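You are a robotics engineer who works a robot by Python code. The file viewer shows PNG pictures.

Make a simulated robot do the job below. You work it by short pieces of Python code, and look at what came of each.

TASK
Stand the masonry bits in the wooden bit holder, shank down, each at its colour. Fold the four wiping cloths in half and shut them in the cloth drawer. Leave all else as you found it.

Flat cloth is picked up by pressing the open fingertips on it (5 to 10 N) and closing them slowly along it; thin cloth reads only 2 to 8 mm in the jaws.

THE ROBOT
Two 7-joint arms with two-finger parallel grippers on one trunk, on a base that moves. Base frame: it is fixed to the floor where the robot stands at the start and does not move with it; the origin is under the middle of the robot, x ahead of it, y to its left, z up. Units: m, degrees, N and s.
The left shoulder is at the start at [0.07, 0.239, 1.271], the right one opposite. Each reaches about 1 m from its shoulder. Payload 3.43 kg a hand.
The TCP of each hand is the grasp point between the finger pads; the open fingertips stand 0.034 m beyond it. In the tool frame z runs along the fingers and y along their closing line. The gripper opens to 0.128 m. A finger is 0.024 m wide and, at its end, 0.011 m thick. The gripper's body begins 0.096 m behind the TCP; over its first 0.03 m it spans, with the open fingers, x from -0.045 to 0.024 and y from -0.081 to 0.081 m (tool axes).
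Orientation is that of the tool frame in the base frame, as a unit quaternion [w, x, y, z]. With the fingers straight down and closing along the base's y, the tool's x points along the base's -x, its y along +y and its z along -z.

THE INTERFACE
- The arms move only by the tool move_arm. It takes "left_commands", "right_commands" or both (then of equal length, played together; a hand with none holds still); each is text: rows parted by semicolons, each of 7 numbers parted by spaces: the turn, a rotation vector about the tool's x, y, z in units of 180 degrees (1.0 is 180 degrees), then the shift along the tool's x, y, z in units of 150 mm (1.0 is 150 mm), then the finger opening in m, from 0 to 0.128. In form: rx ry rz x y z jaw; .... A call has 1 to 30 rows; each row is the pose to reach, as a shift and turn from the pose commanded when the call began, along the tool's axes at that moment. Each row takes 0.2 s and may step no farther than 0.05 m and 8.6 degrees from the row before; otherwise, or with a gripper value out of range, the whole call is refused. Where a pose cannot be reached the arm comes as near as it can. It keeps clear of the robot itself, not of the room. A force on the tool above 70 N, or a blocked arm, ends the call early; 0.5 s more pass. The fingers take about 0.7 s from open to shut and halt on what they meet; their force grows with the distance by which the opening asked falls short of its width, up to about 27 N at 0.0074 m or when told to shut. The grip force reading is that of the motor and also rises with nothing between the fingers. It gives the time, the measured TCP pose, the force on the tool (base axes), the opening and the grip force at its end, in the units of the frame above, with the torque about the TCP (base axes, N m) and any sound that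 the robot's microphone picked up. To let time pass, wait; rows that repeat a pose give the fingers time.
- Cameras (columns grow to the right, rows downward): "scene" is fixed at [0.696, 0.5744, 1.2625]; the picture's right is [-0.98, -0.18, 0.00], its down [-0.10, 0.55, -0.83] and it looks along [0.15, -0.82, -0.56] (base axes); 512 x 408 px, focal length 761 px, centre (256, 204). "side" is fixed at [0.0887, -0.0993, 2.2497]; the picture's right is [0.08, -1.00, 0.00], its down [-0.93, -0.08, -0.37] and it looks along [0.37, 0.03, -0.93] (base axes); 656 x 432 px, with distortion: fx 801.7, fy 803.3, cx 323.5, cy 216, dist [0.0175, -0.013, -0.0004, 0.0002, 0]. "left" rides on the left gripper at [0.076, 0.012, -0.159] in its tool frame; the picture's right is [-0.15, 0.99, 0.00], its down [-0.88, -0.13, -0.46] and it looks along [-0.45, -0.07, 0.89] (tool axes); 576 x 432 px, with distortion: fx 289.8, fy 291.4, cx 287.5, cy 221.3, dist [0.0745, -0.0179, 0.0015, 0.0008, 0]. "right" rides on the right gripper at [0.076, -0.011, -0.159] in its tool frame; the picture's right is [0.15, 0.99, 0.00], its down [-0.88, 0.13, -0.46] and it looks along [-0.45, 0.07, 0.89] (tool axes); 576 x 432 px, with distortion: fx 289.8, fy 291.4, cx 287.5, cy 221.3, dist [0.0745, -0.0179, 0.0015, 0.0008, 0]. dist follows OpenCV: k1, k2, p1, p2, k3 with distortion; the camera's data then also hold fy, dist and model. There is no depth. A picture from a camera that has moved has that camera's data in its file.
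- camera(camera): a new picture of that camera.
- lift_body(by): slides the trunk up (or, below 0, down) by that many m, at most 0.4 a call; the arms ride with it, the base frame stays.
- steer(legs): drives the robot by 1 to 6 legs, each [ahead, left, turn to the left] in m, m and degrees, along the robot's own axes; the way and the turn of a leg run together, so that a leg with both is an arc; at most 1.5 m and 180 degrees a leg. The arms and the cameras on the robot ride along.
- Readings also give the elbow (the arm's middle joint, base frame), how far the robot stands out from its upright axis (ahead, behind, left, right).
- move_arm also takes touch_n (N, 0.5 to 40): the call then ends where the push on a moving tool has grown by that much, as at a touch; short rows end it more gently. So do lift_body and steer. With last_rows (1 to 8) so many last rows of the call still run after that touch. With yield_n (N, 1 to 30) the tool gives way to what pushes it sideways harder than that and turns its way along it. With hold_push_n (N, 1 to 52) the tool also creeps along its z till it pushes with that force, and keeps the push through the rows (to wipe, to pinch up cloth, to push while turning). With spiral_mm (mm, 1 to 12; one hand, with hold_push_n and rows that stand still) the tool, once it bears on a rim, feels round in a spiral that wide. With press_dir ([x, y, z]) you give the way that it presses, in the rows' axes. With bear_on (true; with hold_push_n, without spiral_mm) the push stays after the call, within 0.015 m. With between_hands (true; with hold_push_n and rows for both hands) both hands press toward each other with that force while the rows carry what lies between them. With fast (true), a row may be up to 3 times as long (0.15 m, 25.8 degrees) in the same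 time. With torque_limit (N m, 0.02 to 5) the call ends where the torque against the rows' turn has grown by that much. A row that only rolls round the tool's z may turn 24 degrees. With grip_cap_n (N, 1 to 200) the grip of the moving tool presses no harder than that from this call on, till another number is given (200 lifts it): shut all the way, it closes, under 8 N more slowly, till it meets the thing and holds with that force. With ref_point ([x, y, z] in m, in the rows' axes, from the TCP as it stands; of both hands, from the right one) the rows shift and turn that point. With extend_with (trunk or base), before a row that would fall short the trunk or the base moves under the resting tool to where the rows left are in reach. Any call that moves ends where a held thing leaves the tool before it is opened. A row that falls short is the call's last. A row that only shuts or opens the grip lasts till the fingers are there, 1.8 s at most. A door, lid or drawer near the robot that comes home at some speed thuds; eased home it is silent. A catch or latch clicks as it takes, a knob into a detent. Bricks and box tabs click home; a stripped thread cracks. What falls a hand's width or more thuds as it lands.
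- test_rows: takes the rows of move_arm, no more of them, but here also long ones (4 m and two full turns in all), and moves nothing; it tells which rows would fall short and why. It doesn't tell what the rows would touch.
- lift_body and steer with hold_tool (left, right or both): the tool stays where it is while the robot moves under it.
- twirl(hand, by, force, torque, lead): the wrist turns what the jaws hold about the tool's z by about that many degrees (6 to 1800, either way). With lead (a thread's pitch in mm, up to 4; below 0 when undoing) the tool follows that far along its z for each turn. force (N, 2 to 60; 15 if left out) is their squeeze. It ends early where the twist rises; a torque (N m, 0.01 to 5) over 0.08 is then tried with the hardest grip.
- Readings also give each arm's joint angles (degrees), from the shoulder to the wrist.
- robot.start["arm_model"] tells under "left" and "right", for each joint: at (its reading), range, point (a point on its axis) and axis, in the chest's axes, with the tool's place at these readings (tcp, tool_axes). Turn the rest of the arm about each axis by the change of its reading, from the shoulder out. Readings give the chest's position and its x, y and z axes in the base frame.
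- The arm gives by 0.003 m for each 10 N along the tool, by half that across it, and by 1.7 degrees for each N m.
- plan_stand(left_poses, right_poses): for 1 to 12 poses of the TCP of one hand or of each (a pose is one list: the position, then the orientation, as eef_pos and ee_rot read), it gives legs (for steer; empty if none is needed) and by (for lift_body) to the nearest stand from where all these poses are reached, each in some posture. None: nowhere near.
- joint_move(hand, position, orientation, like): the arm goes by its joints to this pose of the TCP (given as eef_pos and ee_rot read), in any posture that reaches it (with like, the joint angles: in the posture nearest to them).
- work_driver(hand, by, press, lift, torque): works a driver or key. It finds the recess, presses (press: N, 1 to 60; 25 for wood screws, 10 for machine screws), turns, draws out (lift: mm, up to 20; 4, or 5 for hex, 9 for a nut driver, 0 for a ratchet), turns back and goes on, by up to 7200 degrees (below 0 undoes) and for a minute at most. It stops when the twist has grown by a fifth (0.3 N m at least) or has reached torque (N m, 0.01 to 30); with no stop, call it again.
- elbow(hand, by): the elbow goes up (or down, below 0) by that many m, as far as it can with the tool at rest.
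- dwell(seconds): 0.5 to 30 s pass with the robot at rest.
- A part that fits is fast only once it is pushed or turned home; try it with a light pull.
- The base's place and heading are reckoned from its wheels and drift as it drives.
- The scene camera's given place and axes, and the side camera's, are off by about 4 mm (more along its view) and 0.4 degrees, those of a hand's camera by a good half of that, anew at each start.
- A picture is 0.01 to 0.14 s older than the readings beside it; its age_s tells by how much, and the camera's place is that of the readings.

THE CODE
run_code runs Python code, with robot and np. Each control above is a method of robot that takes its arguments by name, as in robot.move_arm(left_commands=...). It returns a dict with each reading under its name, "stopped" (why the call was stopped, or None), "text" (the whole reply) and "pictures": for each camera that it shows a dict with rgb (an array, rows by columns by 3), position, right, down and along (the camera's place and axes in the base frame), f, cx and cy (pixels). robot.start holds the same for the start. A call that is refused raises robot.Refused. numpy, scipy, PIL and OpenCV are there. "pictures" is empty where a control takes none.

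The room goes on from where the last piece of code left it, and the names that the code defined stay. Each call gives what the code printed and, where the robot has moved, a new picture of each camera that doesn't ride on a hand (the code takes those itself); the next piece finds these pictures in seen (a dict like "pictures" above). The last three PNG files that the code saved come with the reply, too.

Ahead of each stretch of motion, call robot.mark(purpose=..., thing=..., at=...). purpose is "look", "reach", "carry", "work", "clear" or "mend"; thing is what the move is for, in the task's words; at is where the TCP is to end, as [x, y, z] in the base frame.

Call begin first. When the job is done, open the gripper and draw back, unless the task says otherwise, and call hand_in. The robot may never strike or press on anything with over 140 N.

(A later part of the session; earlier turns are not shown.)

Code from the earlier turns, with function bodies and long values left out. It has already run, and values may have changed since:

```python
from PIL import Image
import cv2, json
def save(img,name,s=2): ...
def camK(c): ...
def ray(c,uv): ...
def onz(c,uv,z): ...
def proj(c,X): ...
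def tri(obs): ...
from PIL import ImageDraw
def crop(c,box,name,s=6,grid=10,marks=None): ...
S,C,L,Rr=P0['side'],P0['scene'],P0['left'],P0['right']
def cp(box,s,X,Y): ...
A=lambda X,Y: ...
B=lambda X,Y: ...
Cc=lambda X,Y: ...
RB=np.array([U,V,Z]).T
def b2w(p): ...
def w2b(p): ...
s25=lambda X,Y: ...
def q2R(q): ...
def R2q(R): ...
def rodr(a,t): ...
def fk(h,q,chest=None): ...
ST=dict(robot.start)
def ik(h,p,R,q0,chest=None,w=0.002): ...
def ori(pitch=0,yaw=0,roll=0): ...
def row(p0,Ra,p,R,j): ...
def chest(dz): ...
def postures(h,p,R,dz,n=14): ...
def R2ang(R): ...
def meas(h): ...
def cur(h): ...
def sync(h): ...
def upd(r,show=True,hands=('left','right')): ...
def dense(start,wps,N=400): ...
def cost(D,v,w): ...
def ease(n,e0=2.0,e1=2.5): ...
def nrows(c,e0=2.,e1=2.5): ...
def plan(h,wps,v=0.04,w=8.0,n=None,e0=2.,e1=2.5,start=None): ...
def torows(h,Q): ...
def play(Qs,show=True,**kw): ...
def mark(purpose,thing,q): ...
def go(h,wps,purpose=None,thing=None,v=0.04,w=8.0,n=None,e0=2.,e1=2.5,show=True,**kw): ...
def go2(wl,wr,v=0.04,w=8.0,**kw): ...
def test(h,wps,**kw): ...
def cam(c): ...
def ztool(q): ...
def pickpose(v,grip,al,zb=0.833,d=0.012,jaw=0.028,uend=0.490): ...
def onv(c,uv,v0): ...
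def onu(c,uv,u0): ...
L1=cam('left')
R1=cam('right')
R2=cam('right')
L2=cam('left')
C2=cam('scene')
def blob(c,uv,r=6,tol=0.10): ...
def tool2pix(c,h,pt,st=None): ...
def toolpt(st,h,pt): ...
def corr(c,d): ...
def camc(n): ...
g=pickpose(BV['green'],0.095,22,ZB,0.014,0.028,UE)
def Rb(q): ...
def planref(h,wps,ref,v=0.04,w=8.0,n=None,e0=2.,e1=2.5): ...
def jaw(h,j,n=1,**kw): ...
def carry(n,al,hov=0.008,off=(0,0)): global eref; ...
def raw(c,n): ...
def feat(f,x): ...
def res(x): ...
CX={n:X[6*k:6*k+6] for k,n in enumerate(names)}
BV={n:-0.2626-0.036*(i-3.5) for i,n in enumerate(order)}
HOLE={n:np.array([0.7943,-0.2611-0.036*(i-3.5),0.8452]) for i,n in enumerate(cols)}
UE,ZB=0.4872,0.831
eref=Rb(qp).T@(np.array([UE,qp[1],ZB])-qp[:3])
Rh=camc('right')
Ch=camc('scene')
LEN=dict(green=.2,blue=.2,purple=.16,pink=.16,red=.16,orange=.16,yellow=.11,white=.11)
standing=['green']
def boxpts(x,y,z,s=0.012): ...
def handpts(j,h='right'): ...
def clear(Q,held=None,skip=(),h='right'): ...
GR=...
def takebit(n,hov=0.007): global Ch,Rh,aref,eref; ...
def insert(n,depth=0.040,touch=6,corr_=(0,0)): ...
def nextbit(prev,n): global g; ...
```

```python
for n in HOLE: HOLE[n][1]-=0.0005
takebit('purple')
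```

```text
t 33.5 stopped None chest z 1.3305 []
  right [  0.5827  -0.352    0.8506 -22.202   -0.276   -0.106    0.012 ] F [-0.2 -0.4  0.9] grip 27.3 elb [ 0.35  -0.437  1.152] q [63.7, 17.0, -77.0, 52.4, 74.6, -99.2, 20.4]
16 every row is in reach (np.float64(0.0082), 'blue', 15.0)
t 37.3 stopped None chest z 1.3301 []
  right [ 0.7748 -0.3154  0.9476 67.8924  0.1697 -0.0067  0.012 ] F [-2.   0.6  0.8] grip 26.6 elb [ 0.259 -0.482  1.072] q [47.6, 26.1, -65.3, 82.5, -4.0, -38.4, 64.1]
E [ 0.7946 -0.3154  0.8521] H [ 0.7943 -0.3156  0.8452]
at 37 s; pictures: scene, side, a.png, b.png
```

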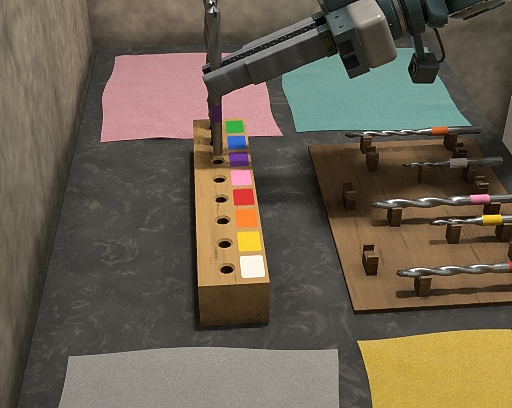

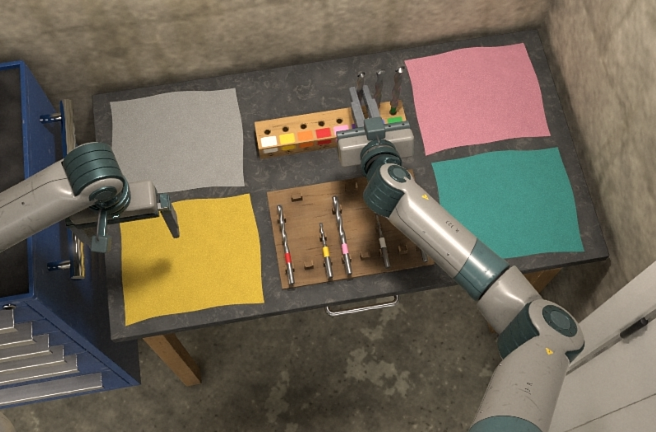

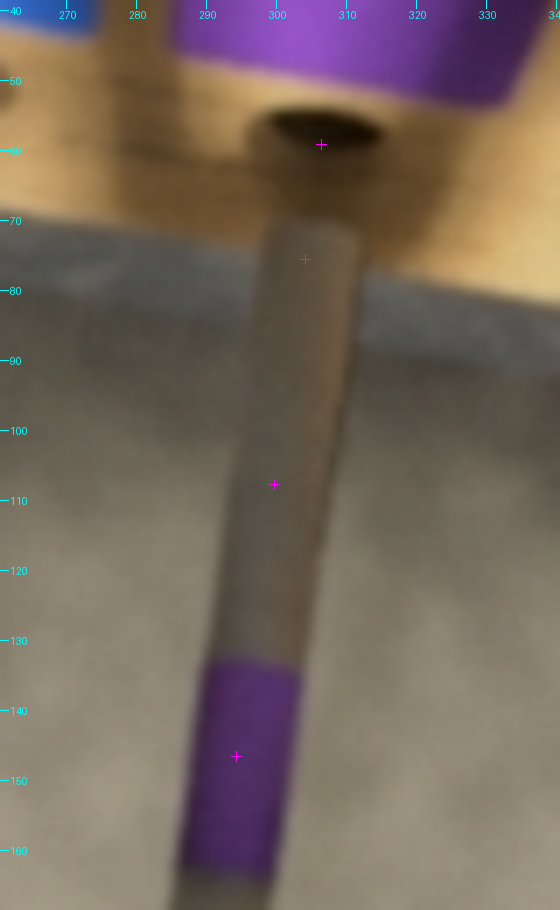

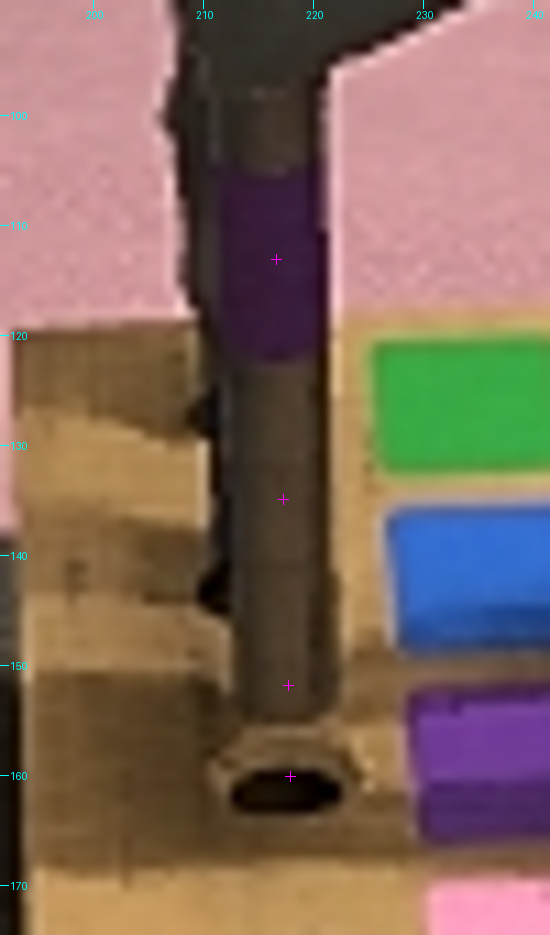

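```python
insert('purple')
nextbit('purple','pink')
assert np.linalg.norm((meas('right')-g)[:3])<0.003
takebit('pink')
```

```text
t 40.2 stopped stopped in row 10 (right hand): the force on the tool changed by as much as was asked; the commanded pose now lies on the row's line, as far along as the tool got chest z 1.33 []
  right [ 0.7749 -0.3156  0.9051 67.8924  0.1697 -0.0067  0.012 ] F [-1.4  0.5  2.6] grip 26.8 elb [ 0.252 -0.464  1.05 ] q [44.0, 23.7, -63.1, 76.9, -9.0, -33.6, 65.2]
end at [ 0.7946 -0.3156  0.8096] depth 0.035580521779062124
17 every row is in reach (np.float64(0.0424), 'purple', 0.0)
t 44.9 stopped None chest z 1.3309 []
  right [  0.5825  -0.2443   0.8508 -22.1785  -0.0693   0.2822   0.0239] F [-0.  -0.1  0.4] grip 0.1 elb [ 0.365 -0.386  1.138] q [62.1, 9.7, -76.1, 55.7, 73.6, -100.3, 30.3]
target [  0.5827  -0.2446   0.8495 -22.       0.       0.       0.024 ]
t 45.7 stopped None chest z 1.3309 []
  right [  0.5821  -0.2441   0.8508 -22.0594  -0.1115   0.1431   0.0101] F [-0.1  0.2  0.2] grip 27.0 elb [ 0.365 -0.386  1.138] q [62.1, 9.7, -76.2, 55.8, 73.6, -100.3, 30.3]
16 every row is in reach (np.float64(0.0085), 'purple', 15.0)
t 49.5 stopped None chest z 1.3304 []
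  right [ 0.7744 -0.2796  0.9467 67.6281  0.2603 -0.1686  0.0101] F [-1.6  0.4  0.5] grip 27.1 elb [ 0.272 -0.467  1.071] q [48.4, 23.5, -67.8, 83.2, -5.9, -42.1, 66.7]
E [ 0.7936 -0.2797  0.8517] H [ 0.7943 -0.2796  0.8452]
at 49 s; pictures: scene, side, a.png, b.png
```

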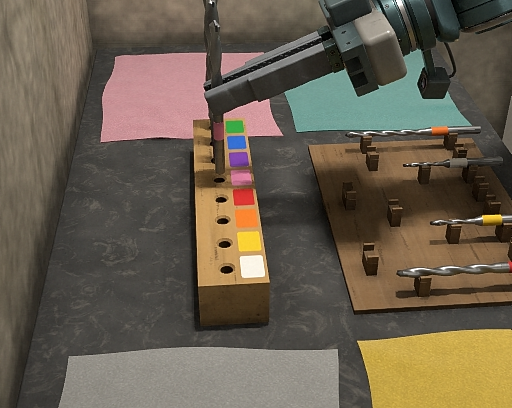

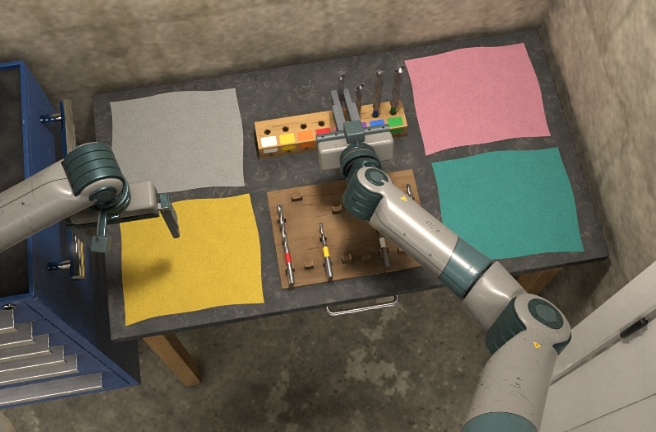

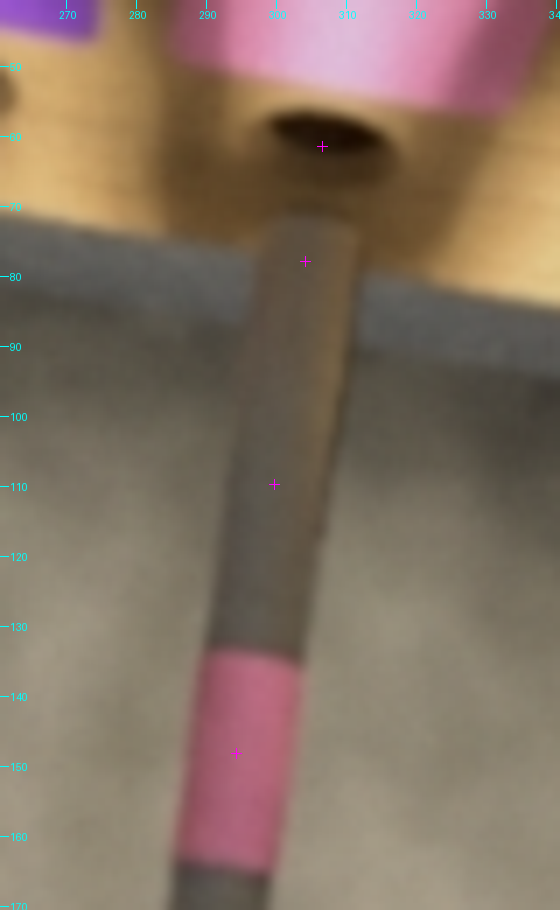

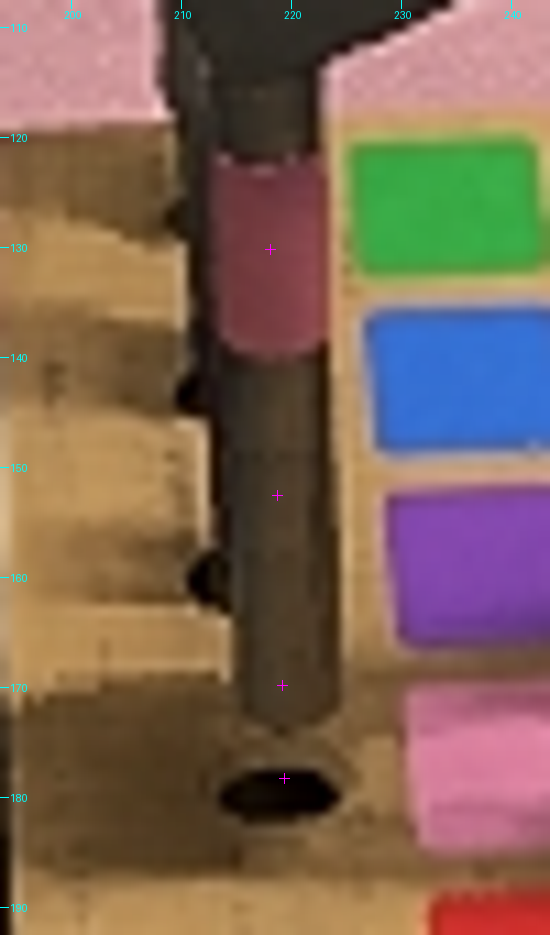

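```python
insert('pink')
nextbit('pink','red')
assert np.linalg.norm((meas('right')-g)[:3])<0.003
takebit('red')
```

```text
t 52.2 stopped stopped in row 10 (right hand): the force on the tool changed by as much as was asked; the commanded pose now lies on the row's line, as far along as the tool got chest z 1.3304 []
  right [ 0.7757 -0.2791  0.9046 67.6067  0.674  -0.5822  0.0101] F [-1.9 -1.   3.1] grip 26.9 elb [ 0.265 -0.448  1.05 ] q [45.0, 21.1, -66.1, 77.3, -10.9, -37.3, 68.0]
end at [ 0.795  -0.2794  0.8096] depth 0.035612028515919825
17 every row is in reach (np.float64(0.0409), 'pink', 0.0)
t 57.2 stopped None chest z 1.3308 []
  right [  0.5835  -0.1368   0.8492 -21.822   -0.0946   0.2326   0.0252] F [ 1.  -0.2  0.5] grip 0.1 elb [ 0.383 -0.313  1.133] q [61.4, -0.3, -76.8, 52.1, 72.6, -99.5, 36.8]
target [  0.5827  -0.1366   0.8495 -22.       0.       0.       0.024 ]
t 57.7 stopped None chest z 1.3308 []
  right [  0.5831  -0.1369   0.8493 -21.9336  -0.0913   0.248    0.0086] F [ 1.2 -0.2  0.7] grip 26.5 elb [ 0.383 -0.313  1.133] q [61.4, -0.3, -76.8, 52.1, 72.6, -99.6, 36.8]
16 every row is in reach (np.float64(0.0071), 'pink', 15.0)
t 61.5 stopped None chest z 1.3302 []
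  right [ 0.7755 -0.2435  0.9496 68.0422  0.0609 -0.2253  0.0086] F [-1.9  0.8  1.2] grip 27.0 elb [ 0.289 -0.452  1.077] q [50.6, 21.0, -72.4, 83.4, -8.6, -45.8, 71.9]
E [ 0.7938 -0.2436  0.8537] H [ 0.7943 -0.2436  0.8452]
at 61 s; pictures: scene, side, a.png, b.png
```

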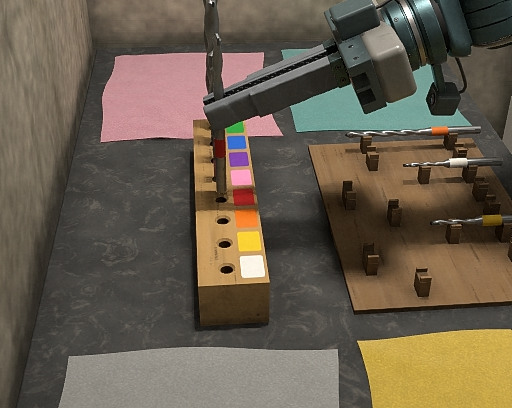

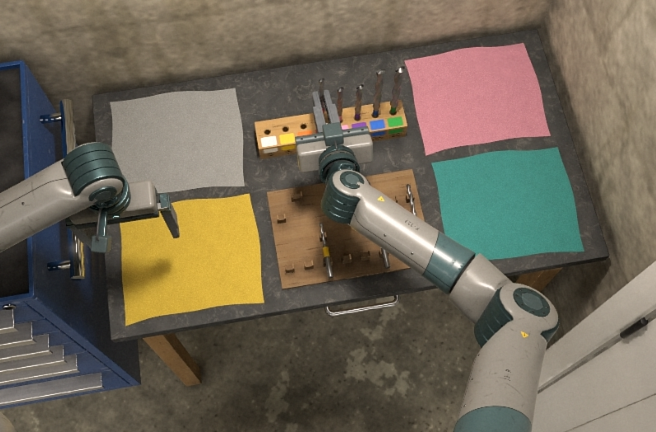

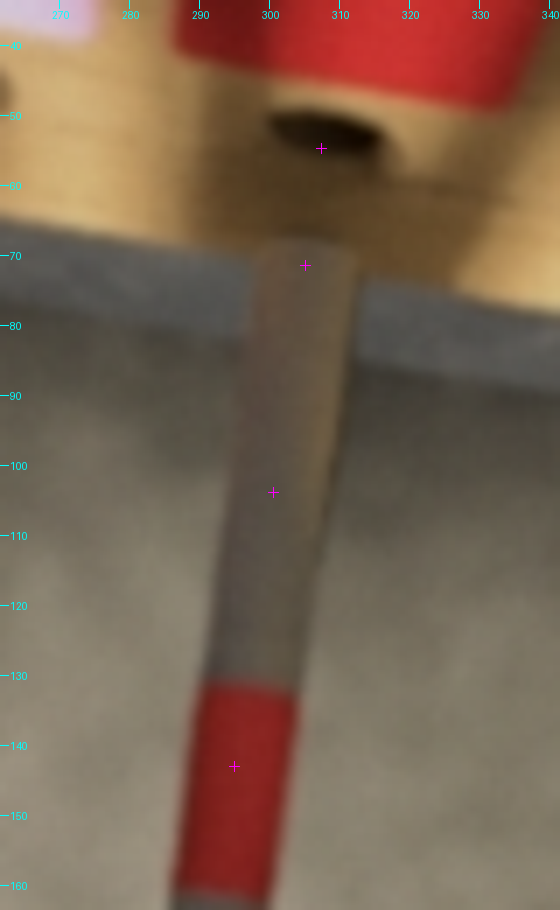

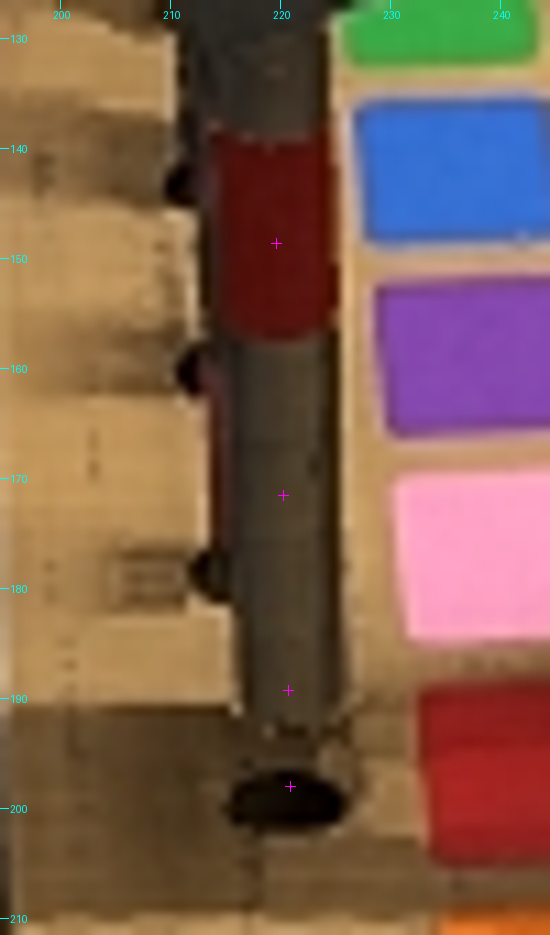

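```python
insert('red',corr_=(0,0.0003))
nextbit('red','orange')
assert np.linalg.norm((meas('right')-g)[:3])<0.003
takebit('orange')
```

```text
t 64.3 stopped stopped in row 10 (right hand): the force on the tool changed by as much as was asked; the commanded pose now lies on the row's line, as far along as the tool got chest z 1.3305 []
  right [ 0.7765 -0.2429  0.9058 68.115   0.5065 -0.6813  0.0086] F [-1.9 -0.1  2. ] grip 26.4 elb [ 0.281 -0.434  1.057] q [47.4, 18.9, -71.8, 77.5, -14.1, -41.2, 74.7]
end at [ 0.7949 -0.2434  0.8099] depth 0.035308512055078456
17 every row is in reach (np.float64(0.0407), 'red', 0.0)
t 68.8 stopped None chest z 1.3301 []
  right [  0.5831  -0.3895   0.8494 -21.9593  -0.0177   0.0307   0.0208] F [1.1 0.6 0.5] grip 0.0 elb [ 0.349 -0.453  1.167] q [66.3, 19.2, -82.7, 49.9, 79.3, -96.0, 16.3]
target [  0.5827  -0.3886   0.8495 -22.       0.       0.       0.022 ]
t 69.7 stopped None chest z 1.3301 []
  right [  0.5835  -0.3891   0.8488 -22.0897   0.1213   0.0728   0.0067] F [1.8 2.6 1.1] grip 27.1 elb [ 0.349 -0.452  1.167] q [66.3, 19.1, -82.7, 49.6, 79.4, -96.0, 16.1]
16 every row is in reach (np.float64(0.0066), 'red', 15.0)
t 73.3 stopped None chest z 1.33 []
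  right [ 0.7746 -0.2079  0.9495 68.2122 -0.0551 -0.0275  0.0067] F [-2.4  0.3  1.4] grip 27.3 elb [ 0.307 -0.437  1.087] q [53.2, 18.5, -77.9, 83.3, -9.8, -49.4, 77.2]
E [ 0.7929 -0.2079  0.8533] H [ 0.7943 -0.2076  0.8452]
at 73 s; pictures: scene, side, a.png, b.png
```

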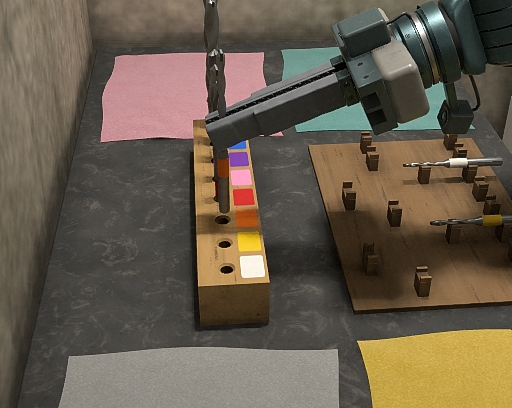

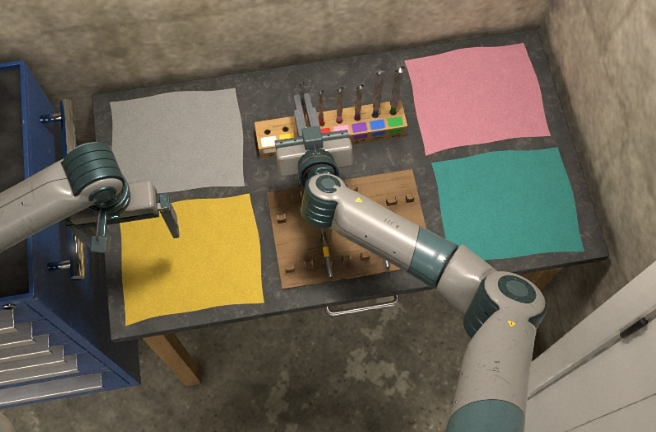

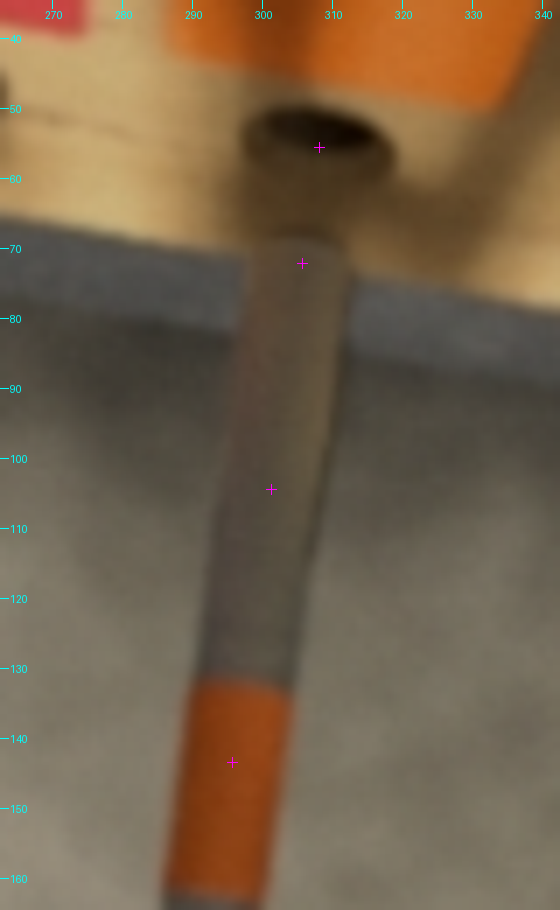

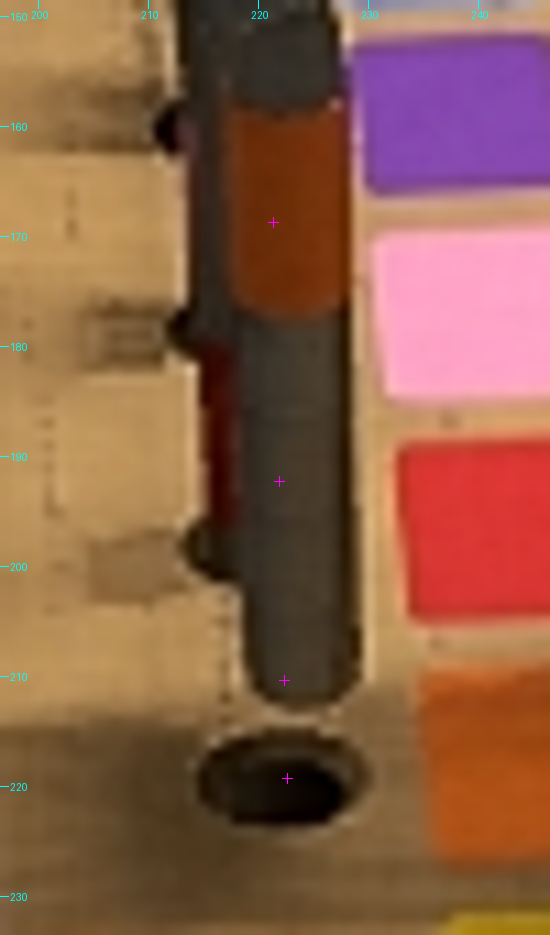

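```python
insert('orange',corr_=(0.0003,0.0002))
nextbit('orange','yellow')
```

```text
t 76.2 stopped stopped in row 10 (right hand): the force on the tool changed by as much as was asked; the commanded pose now lies on the row's line, as far along as the tool got chest z 1.3297 []
  right [ 0.777  -0.2073  0.9051 68.2122 -0.0551 -0.0275  0.0067] F [-1.4  0.9  3. ] grip 26.8 elb [ 0.301 -0.42   1.066] q [50.1, 16.4, -77.6, 77.0, -15.1, -44.8, 80.3]
end at [ 0.7954 -0.2073  0.8089] depth 0.03626110859926268
18 every row is in reach (np.float64(0.0417), 'orange', 0.0)
t 81.0 stopped None chest z 1.3298 []
  right [  0.5559  -0.2085   0.8504 -30.2393   0.0256   0.1591   0.0248] F [0.9 0.5 0.8] grip 0.0 elb [ 0.381 -0.359  1.148] q [64.4, 5.9, -84.5, 52.0, 84.1, -101.9, 32.5]
target [  0.556   -0.2086   0.8496 -30.       0.       0.       0.024 ]
at 81 s; pictures: scene, side, a.png
```

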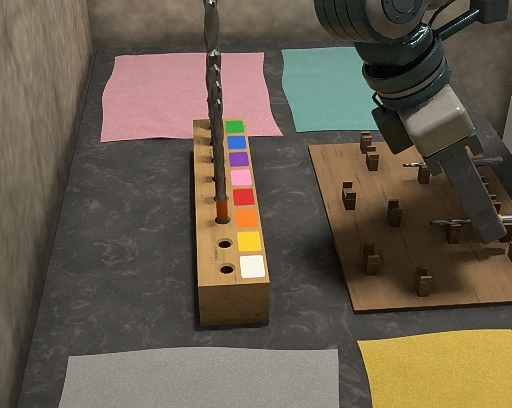

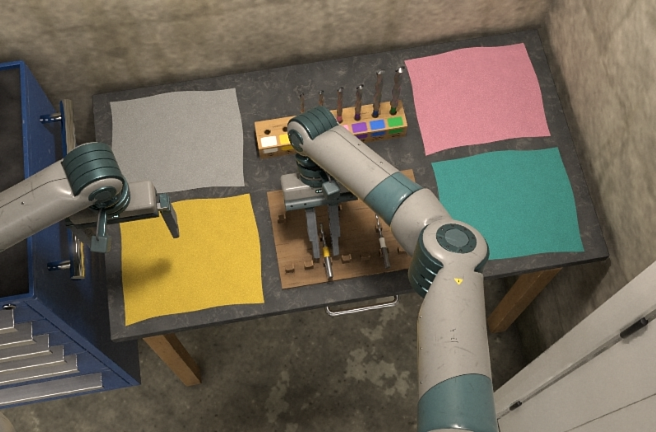

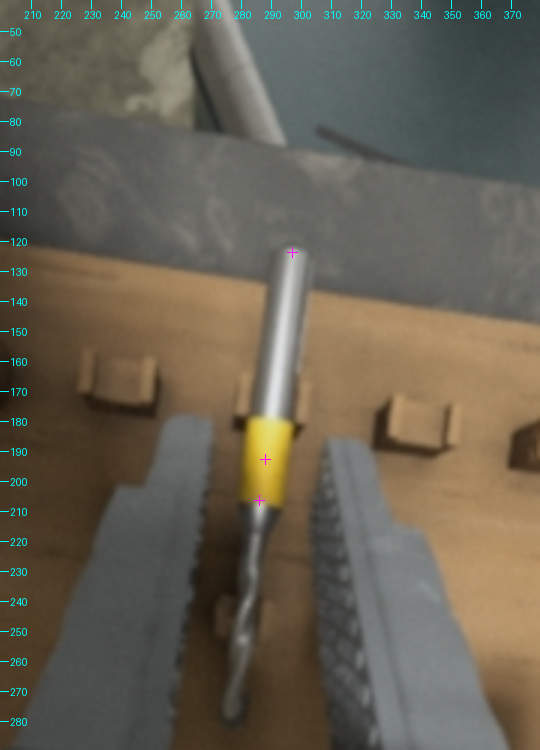

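```python
import inspect
def takebit(n,hov=0.007):
    global eref,aref,Rh,Ch
    mark('reach',n+' masonry bit',cur('right'));jaw('right',0.0)
    assert 0.008<ST['right_finger_gap']<0.0115
    q=meas('right');al=-q[3];E=np.array([UE,q[1],ZB])
    eref=Rb(q).T@(E-q[:3]);eref[1]=0;aref=Rb(q).T@np.array([1,0,0.])
    sync('right');H=HOLE[n];p=90-al
    wps=[[UE,E[1],0.88,-al,0,0,0],[0.54,E[1]*.7+.3*H[1],0.905,-al+18,0,0,0],[0.68,H[1],0.90,p-15,0,0,0],[H[0],H[1],0.885,p,0,0,0],[H[0],H[1],H[2]+hov,p,0,0,0]]
    Q=planref('right',wps,eref,v=0.04,w=7.5)
    t=robot.test_rows(right_commands=torows('right',Q))['text'];cl_=clear(Q,n);print(len(Q),t,cl_)
    assert 'every row' in t and cl_[0]>0.004
    mark('carry',n+' masonry bit',Q[-1]);play({'right':Q})
    Rh=camc('right');Ch=camc('scene')
    q=meas('right');E=q[:3]+Rb(q)@eref;print('E',E,'H',H)
    Ht=H+[0.0011,0,0]
    a=proj(Rh,b2w(Ht));c=proj(Ch,b2w(Ht))
    mk=lambda cc:[proj(cc,b2w(Ht+[0,0,dz])) for dz in(0,0.01,0.03,0.055)]
    crop(Rh,(int(a[0])-45,max(0,int(a[1])-20),int(a[0])+35,int(a[1])+110),'a.png',7,marks=mk(Rh))
    crop(Ch,(int(c[0])-25,int(c[1])-70,int(c[0])+25,int(c[1])+15),'b.png',11,marks=mk(Ch))
takebit('yellow')
```

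```text
t 81.5 stopped None chest z 1.3297 []
  right [  0.5564  -0.209    0.85   -30.1297   0.0211   0.1428   0.0086] F [ 1.  -0.1  0.4] grip 26.6 elb [ 0.381 -0.359  1.148] q [64.4, 5.8, -84.5, 51.6, 84.1, -101.9, 32.3]
16 every row is in reach (np.float64(0.006), 'orange', 15.0)
t 85.2 stopped None chest z 1.3303 []
  right [ 0.7744 -0.1707  0.9219 59.7227  0.5352 -0.3731  0.0084] F [-1.2 -0.1  1.3] grip 27.1 elb [ 0.34  -0.412  1.114] q [58.9, 14.2, -86.3, 79.4, 1.8, -52.5, 77.8]
E [ 0.7932 -0.1709  0.8526] H [ 0.7943 -0.1716  0.8452]
at 85 s; pictures: scene, side, a.png, b.png
```

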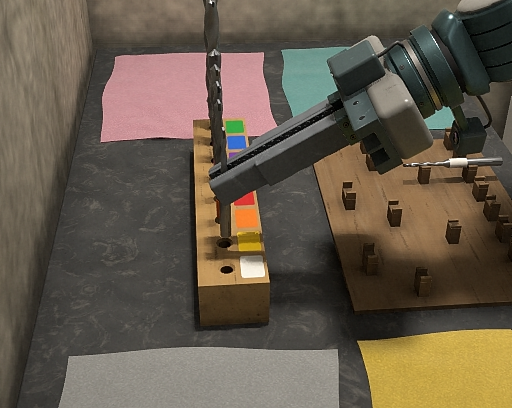

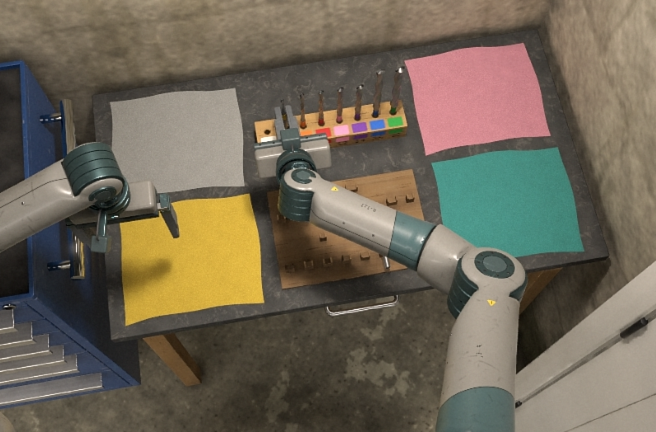

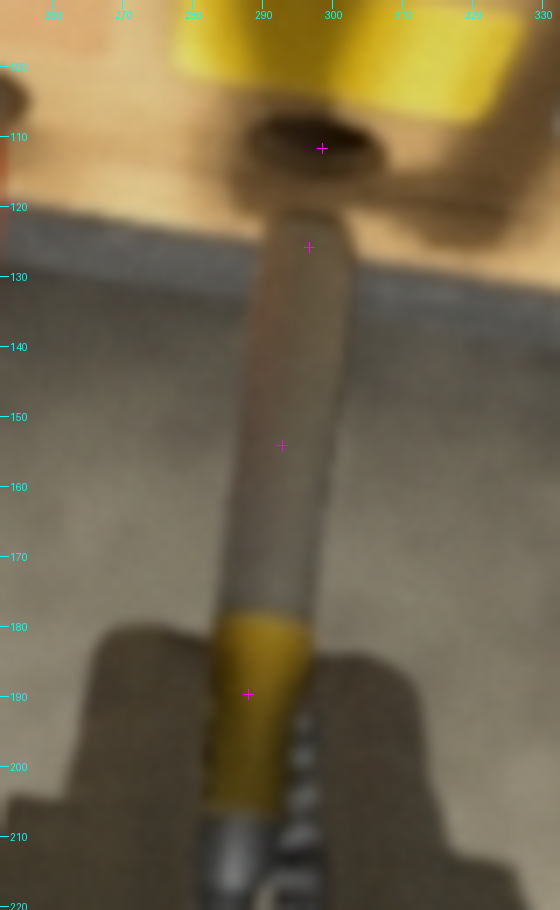

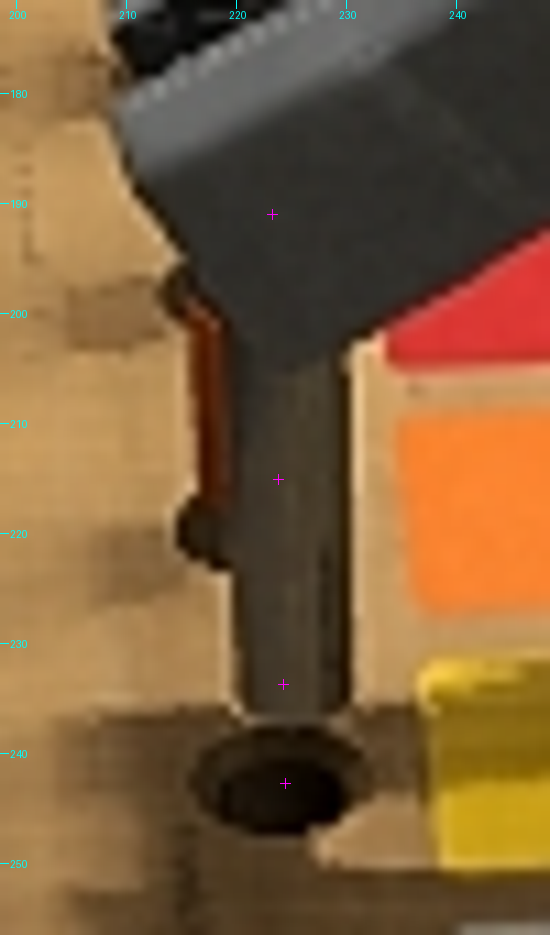

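```python
insert('yellow',corr_=(0,0.0003))
nextbit('yellow','white')
assert np.linalg.norm((meas('right')-g)[:3])<0.0022
takebit('white')
```

```text
t 87.9 stopped stopped in row 10 (right hand): the force on the tool changed by as much as was asked; the commanded pose now lies on the row's line, as far along as the tool got chest z 1.3303 []
  right [ 0.7762 -0.1711  0.8786 59.7359  0.4231 -0.1777  0.0084] F [-1.8 -0.2  3. ] grip 26.5 elb [ 0.333 -0.397  1.093] q [55.9, 12.4, -86.6, 73.2, -2.3, -47.9, 80.1]
end at [ 0.795  -0.1711  0.8093] depth 0.03586942306855456
17 every row is in reach (np.float64(0.0415), 'yellow', 0.0)
t 92.6 stopped None chest z 1.3303 []
  right [  0.5562  -0.3168   0.8486 -30.0481  -0.0515  -0.1272   0.0235] F [0.9 0.5 0.9] grip 0.1 elb [ 0.365 -0.418  1.164] q [66.7, 14.1, -88.4, 51.0, 86.5, -100.1, 23.5]
target [  0.556   -0.3166   0.8496 -30.       0.       0.       0.024 ]
t 93.2 stopped None chest z 1.3303 []
  right [  0.5558  -0.3162   0.8485 -30.0481  -0.0515  -0.1272   0.0086] F [0.6 0.3 0.6] grip 27.3 elb [ 0.365 -0.418  1.164] q [66.7, 14.1, -88.4, 51.1, 86.5, -100.1, 23.7]
16 every row is in reach (np.float64(0.0096), 'yellow', 15.0)
t 97.0 stopped None chest z 1.3306 []
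  right [ 0.7763 -0.1364  0.9233 60.1864 -0.3834  0.3683  0.0086] F [-2.   0.9  1.2] grip 26.8 elb [ 0.357 -0.389  1.125] q [61.3, 10.6, -90.8, 77.7, 1.6, -54.4, 83.1]
E [ 0.794  -0.1362  0.8548] H [ 0.7943 -0.1356  0.8452]
at 97 s; pictures: scene, side, a.png, b.png
```

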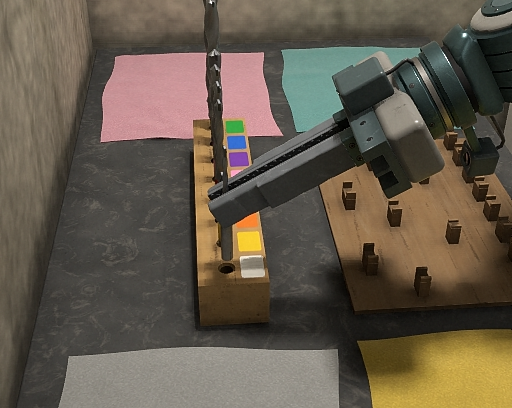

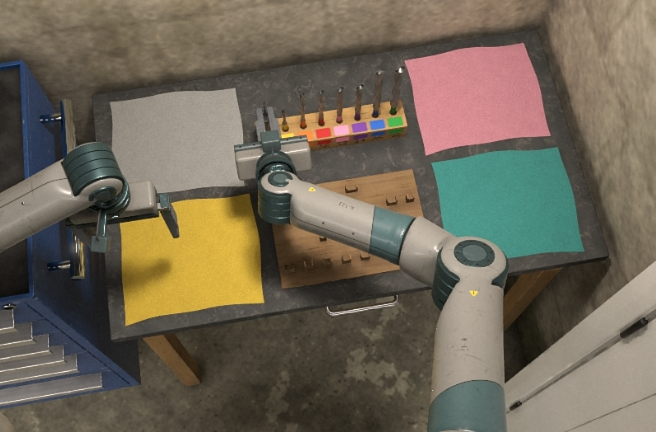

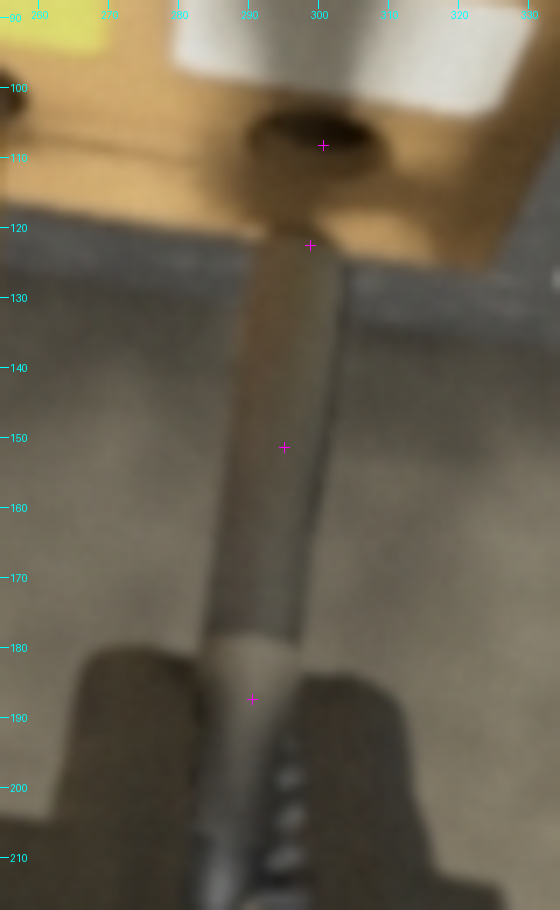

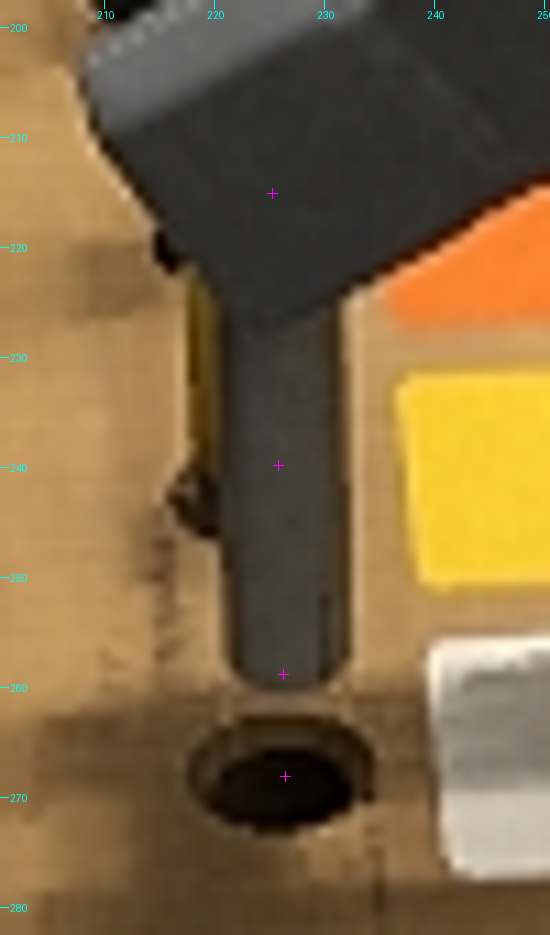

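```python
insert('white',corr_=(0.0004,0.0002))
q=cur('right');mark('clear','white masonry bit',q);q[6]=0.02;play({'right':[q]});sync('right')
crop(R1,(150,170,576,330),'a.png',3,grid=20)
crop(Rr,(130,200,576,330),'b.png',3,grid=20)
crop(L2,(0,0,420,310),'c.png',3,grid=20)
```

```text
t 99.8 stopped stopped in row 10 (right hand): the force on the tool changed by as much as was asked; the commanded pose now lies on the row's line, as far along as the tool got chest z 1.3302 []
  right [ 0.7772 -0.1353  0.8781 60.1101 -0.096   0.0703  0.0086] F [-1.4 -0.8  3.3] grip 27.2 elb [ 0.35  -0.372  1.102] q [57.9, 8.6, -91.3, 71.4, -2.7, -50.2, 85.3]
end at [ 0.7948 -0.1352  0.8095] depth 0.03566259197193078
t 100.6 stopped None chest z 1.3303 []
  right [ 0.777  -0.1353  0.8777 60.1101 -0.096   0.0703  0.0195] F [-1.5 -0.1  1.6] grip 0.1 elb [ 0.349 -0.371  1.102] q [57.8, 8.6, -91.3, 71.3, -2.8, -50.0, 85.3]
at 101 s; pictures: scene, side, a.png, b.png, c.png
```

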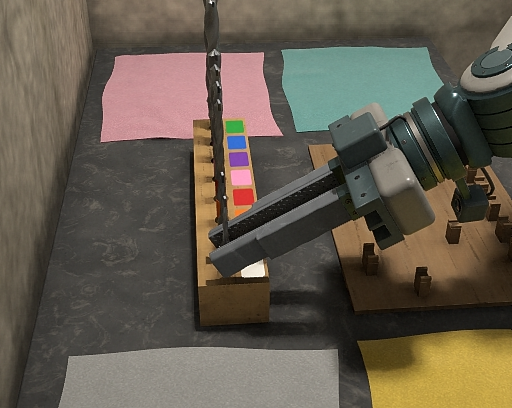

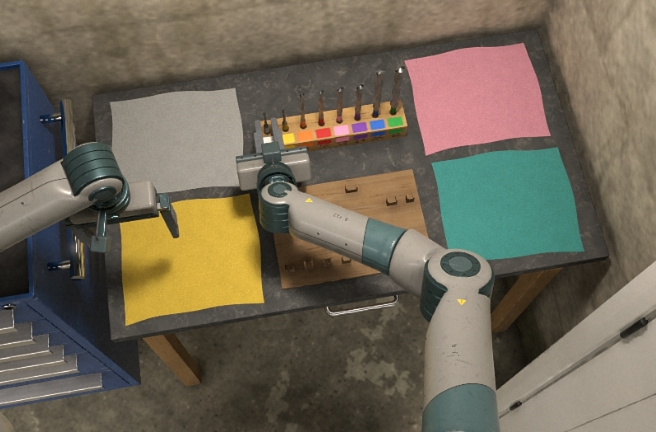

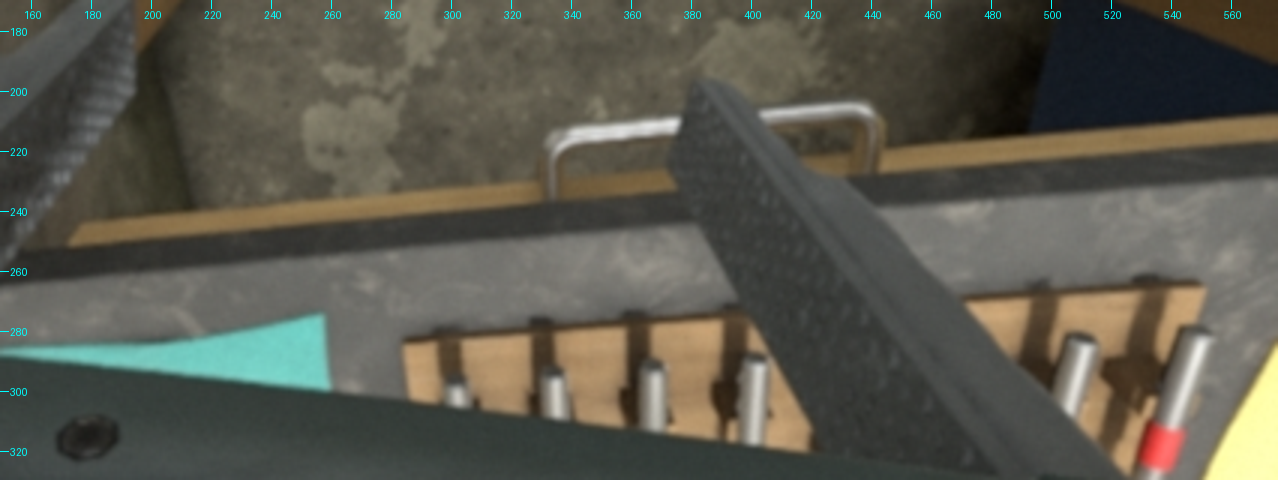

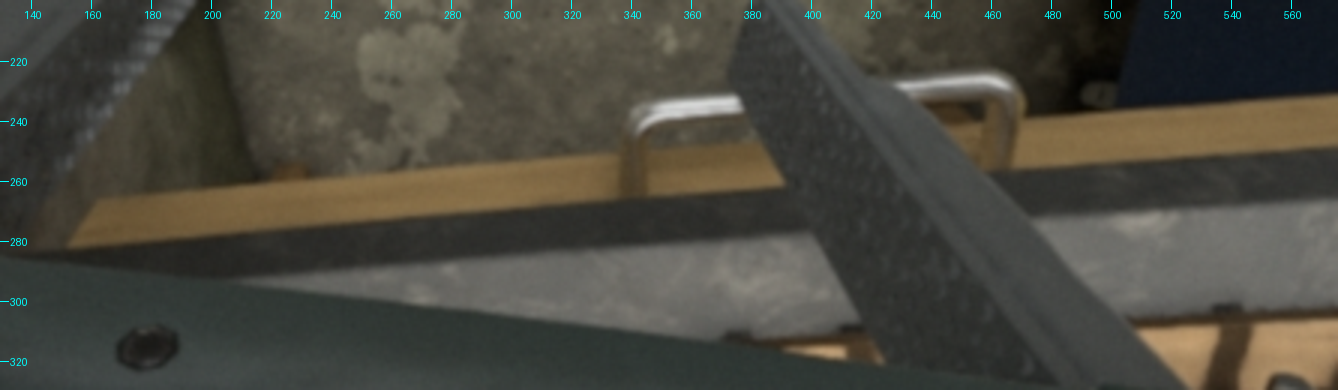

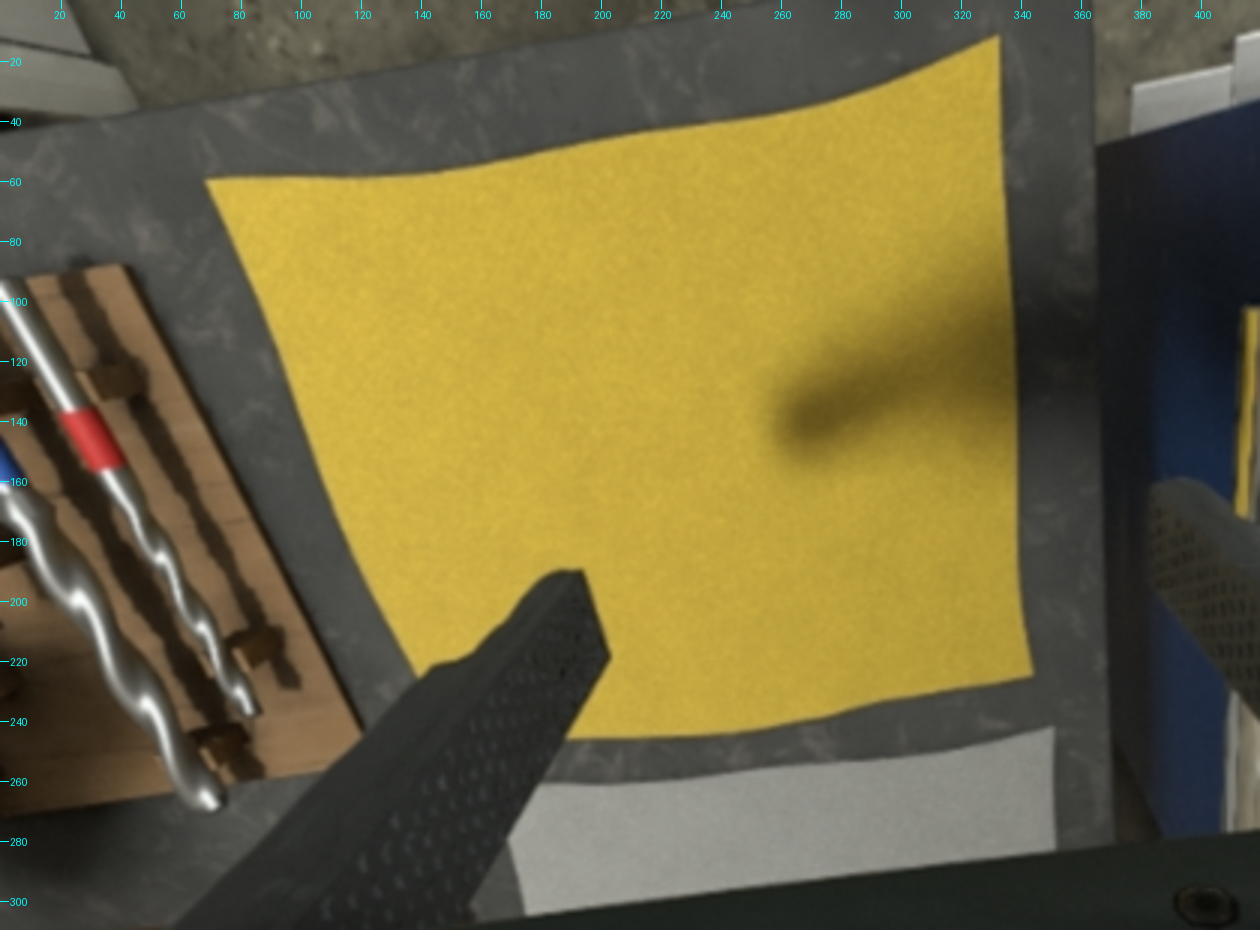

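```python
Sc=corr(S,CX['side']);Rrc=corr(Rr,CX['right']);R1c=corr(R1,CX['right']);L2c=corr(L2,CX['left']);L1c=corr(L1,CX['left']);Lc=corr(L,CX['left']);C2c=corr(C2,CX['scene']);R2c=corr(R2,CX['right'])
a3=lambda X_,Y_:cp((150,170),3,X_,Y_);b3=lambda X_,Y_:cp((130,200),3,X_,Y_);c3=lambda X_,Y_:cp((0,0),3,X_,Y_)
def T(*o):
    X_,e=tri(o);return w2b(X_),e
print('handle right bend',T((Sc,A(905,1276)),(Rrc,b3(643,118)),(R1c,a3(558,140))))
print('handle left bend',T((Sc,A(515,1341)),(Rrc,b3(1003,88)),(R1c,a3(866,112))))
print('front corner',T((Rrc,b3(97,199)),(R1c,a3(82,224))))
for u0 in(0.47,0.48,0.49): print(u0,onu(Rrc,b3(97,199),u0),onu(R1c,a3(82,224),u0),onu(Rrc,b3(1330,91),u0),onu(R1c,a3(1275,116),u0))
print('bench edge',w2b(onz(Rrc,b3(600,252),0.80)),w2b(onz(Sc,A(600,1262),0.80)),'lower edge',onu(Rrc,b3(600,199),0.448))
print('yellow corners',T((Sc,s25(295,536)),(L2c,c3(1034,675)),(Lc,(977/2-.25,59/2-.25))),T((Sc,s25(660,757)),(L2c,c3(205,180))),T((Sc,s25(314,815)),(L2c,c3(999,33))))
print('teal',T((Sc,s25(1128,671)),(R1c,a3(324,313)),(R2c,(237/2,99/2))))
# top view of the bench from the side camera
def topview(c,z,box=(0.1,1.0,-0.8,0.3),res_=0.001):
    u=np.arange(box[1],box[0],-res_);v=np.arange(box[3],box[2],-res_)
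    G=np.stack(np.meshgrid(u,v,indexing='ij'),-1).reshape(-1,2)
    W=np.c_[G,np.full(len(G),z)]@RB.T
    K,d,R,p=camK(c);Pc=(W-p)@R.T;x=Pc[:,0]/Pc[:,2];y=Pc[:,1]/Pc[:,2];r2=x*x+y*y
    f=1+d[0]*r2+d[1]*r2*r2
    xd=x*f+2*d[2]*x*y+d[3]*(r2+2*x*x);yd=y*f+d[2]*(r2+2*y*y)+2*d[3]*x*y
    mx=K[0,0]*xd+K[0,2];my=K[1,1]*yd+K[1,2];bad=(Pc[:,2]<0.01)|(r2>2.2);mx[bad]=-9
    return cv2.remap(np.asarray(c['rgb']).astype(np.uint8),mx.reshape(len(u),len(v)).astype(np.float32),my.reshape(len(u),len(v)).astype(np.float32),cv2.INTER_CUBIC)
def top(c,name,z=0.801,box=(0.1,1.0,-0.8,0.3),res_=0.001,step=0.05,marks=()):
    im=Image.fromarray(topview(c,z,box,res_));d=ImageDraw.Draw(im)
    us=np.arange(np.ceil(box[0]/step)*step,box[1],step);vs=np.arange(np.ceil(box[2]/step)*step,box[3],step)
    for u in us:
        d.text((2,(box[1]-u)/res_-5),'%.2f'%u,fill=(0,255,255))
        for v in vs:
            x,y=(box[3]-v)/res_,(box[1]-u)/res_;d.line([x-2,y,x+2,y],fill=(0,255,255));d.line([x,y-2,x,y+2],fill=(0,255,255))
    for v in vs: d.text(((box[3]-v)/res_-12,2),'%.2f'%v,fill=(0,255,255))
    for m in marks:
        x,y=(box[3]-m[1])/res_,(box[1]-m[0])/res_;d.ellipse([x-4,y-4,x+4,y+4],outline=(255,0,0))
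    im.save(name)
top(camc('side'),'a.png',box=(0.35,1.0,-0.8,0.3),res_=0.0008)
top(Sc,'b.png',box=(0.35,1.0,-0.8,0.3),res_=0.0008)
```

```text
handle right bend (array([ 0.4444, -0.3333,  0.7268]), [0.0012, 0.001, 0.0008])
handle left bend (array([ 0.4431, -0.2028,  0.7301]), [0.0003, 0.0005, 0.0003])
front corner (array([ 0.4882, -0.5797,  0.6841]), [0.0002, 0.0002])
0.47 [ 0.47   -0.5635  0.7117] [ 0.47  -0.563  0.717] [ 0.47   -0.0692  0.7085] [ 0.47   -0.025   0.7157]
0.48 [ 0.48   -0.5725  0.6964] [ 0.48   -0.572   0.6991] [ 0.48   -0.0538  0.693 ] [ 0.48   -0.0074  0.6977]
0.49 [ 0.49   -0.5816  0.6811] [ 0.49   -0.581   0.6812] [ 0.49   -0.0384  0.6776] [0.49   0.0101 0.6797]
bench edge [ 0.4488 -0.3597  0.8   ] [ 0.4455 -0.2292  0.8   ] lower edge [ 0.448  -0.3562  0.7734]
yellow corners (array([0.6888, 0.1747, 0.802 ]), [0.0009, 0.0006, 0.0003]) (array([ 0.4664, -0.0802,  0.8024]), [0.0014, 0.0014]) (array([0.4654, 0.1778, 0.7995]), [0.0008, 0.0008])
teal (array([ 0.4718, -0.4383,  0.8027]), [0.0007, 0.0008, 0.0001])
at 101 s; pictures: a.png, b.png
```

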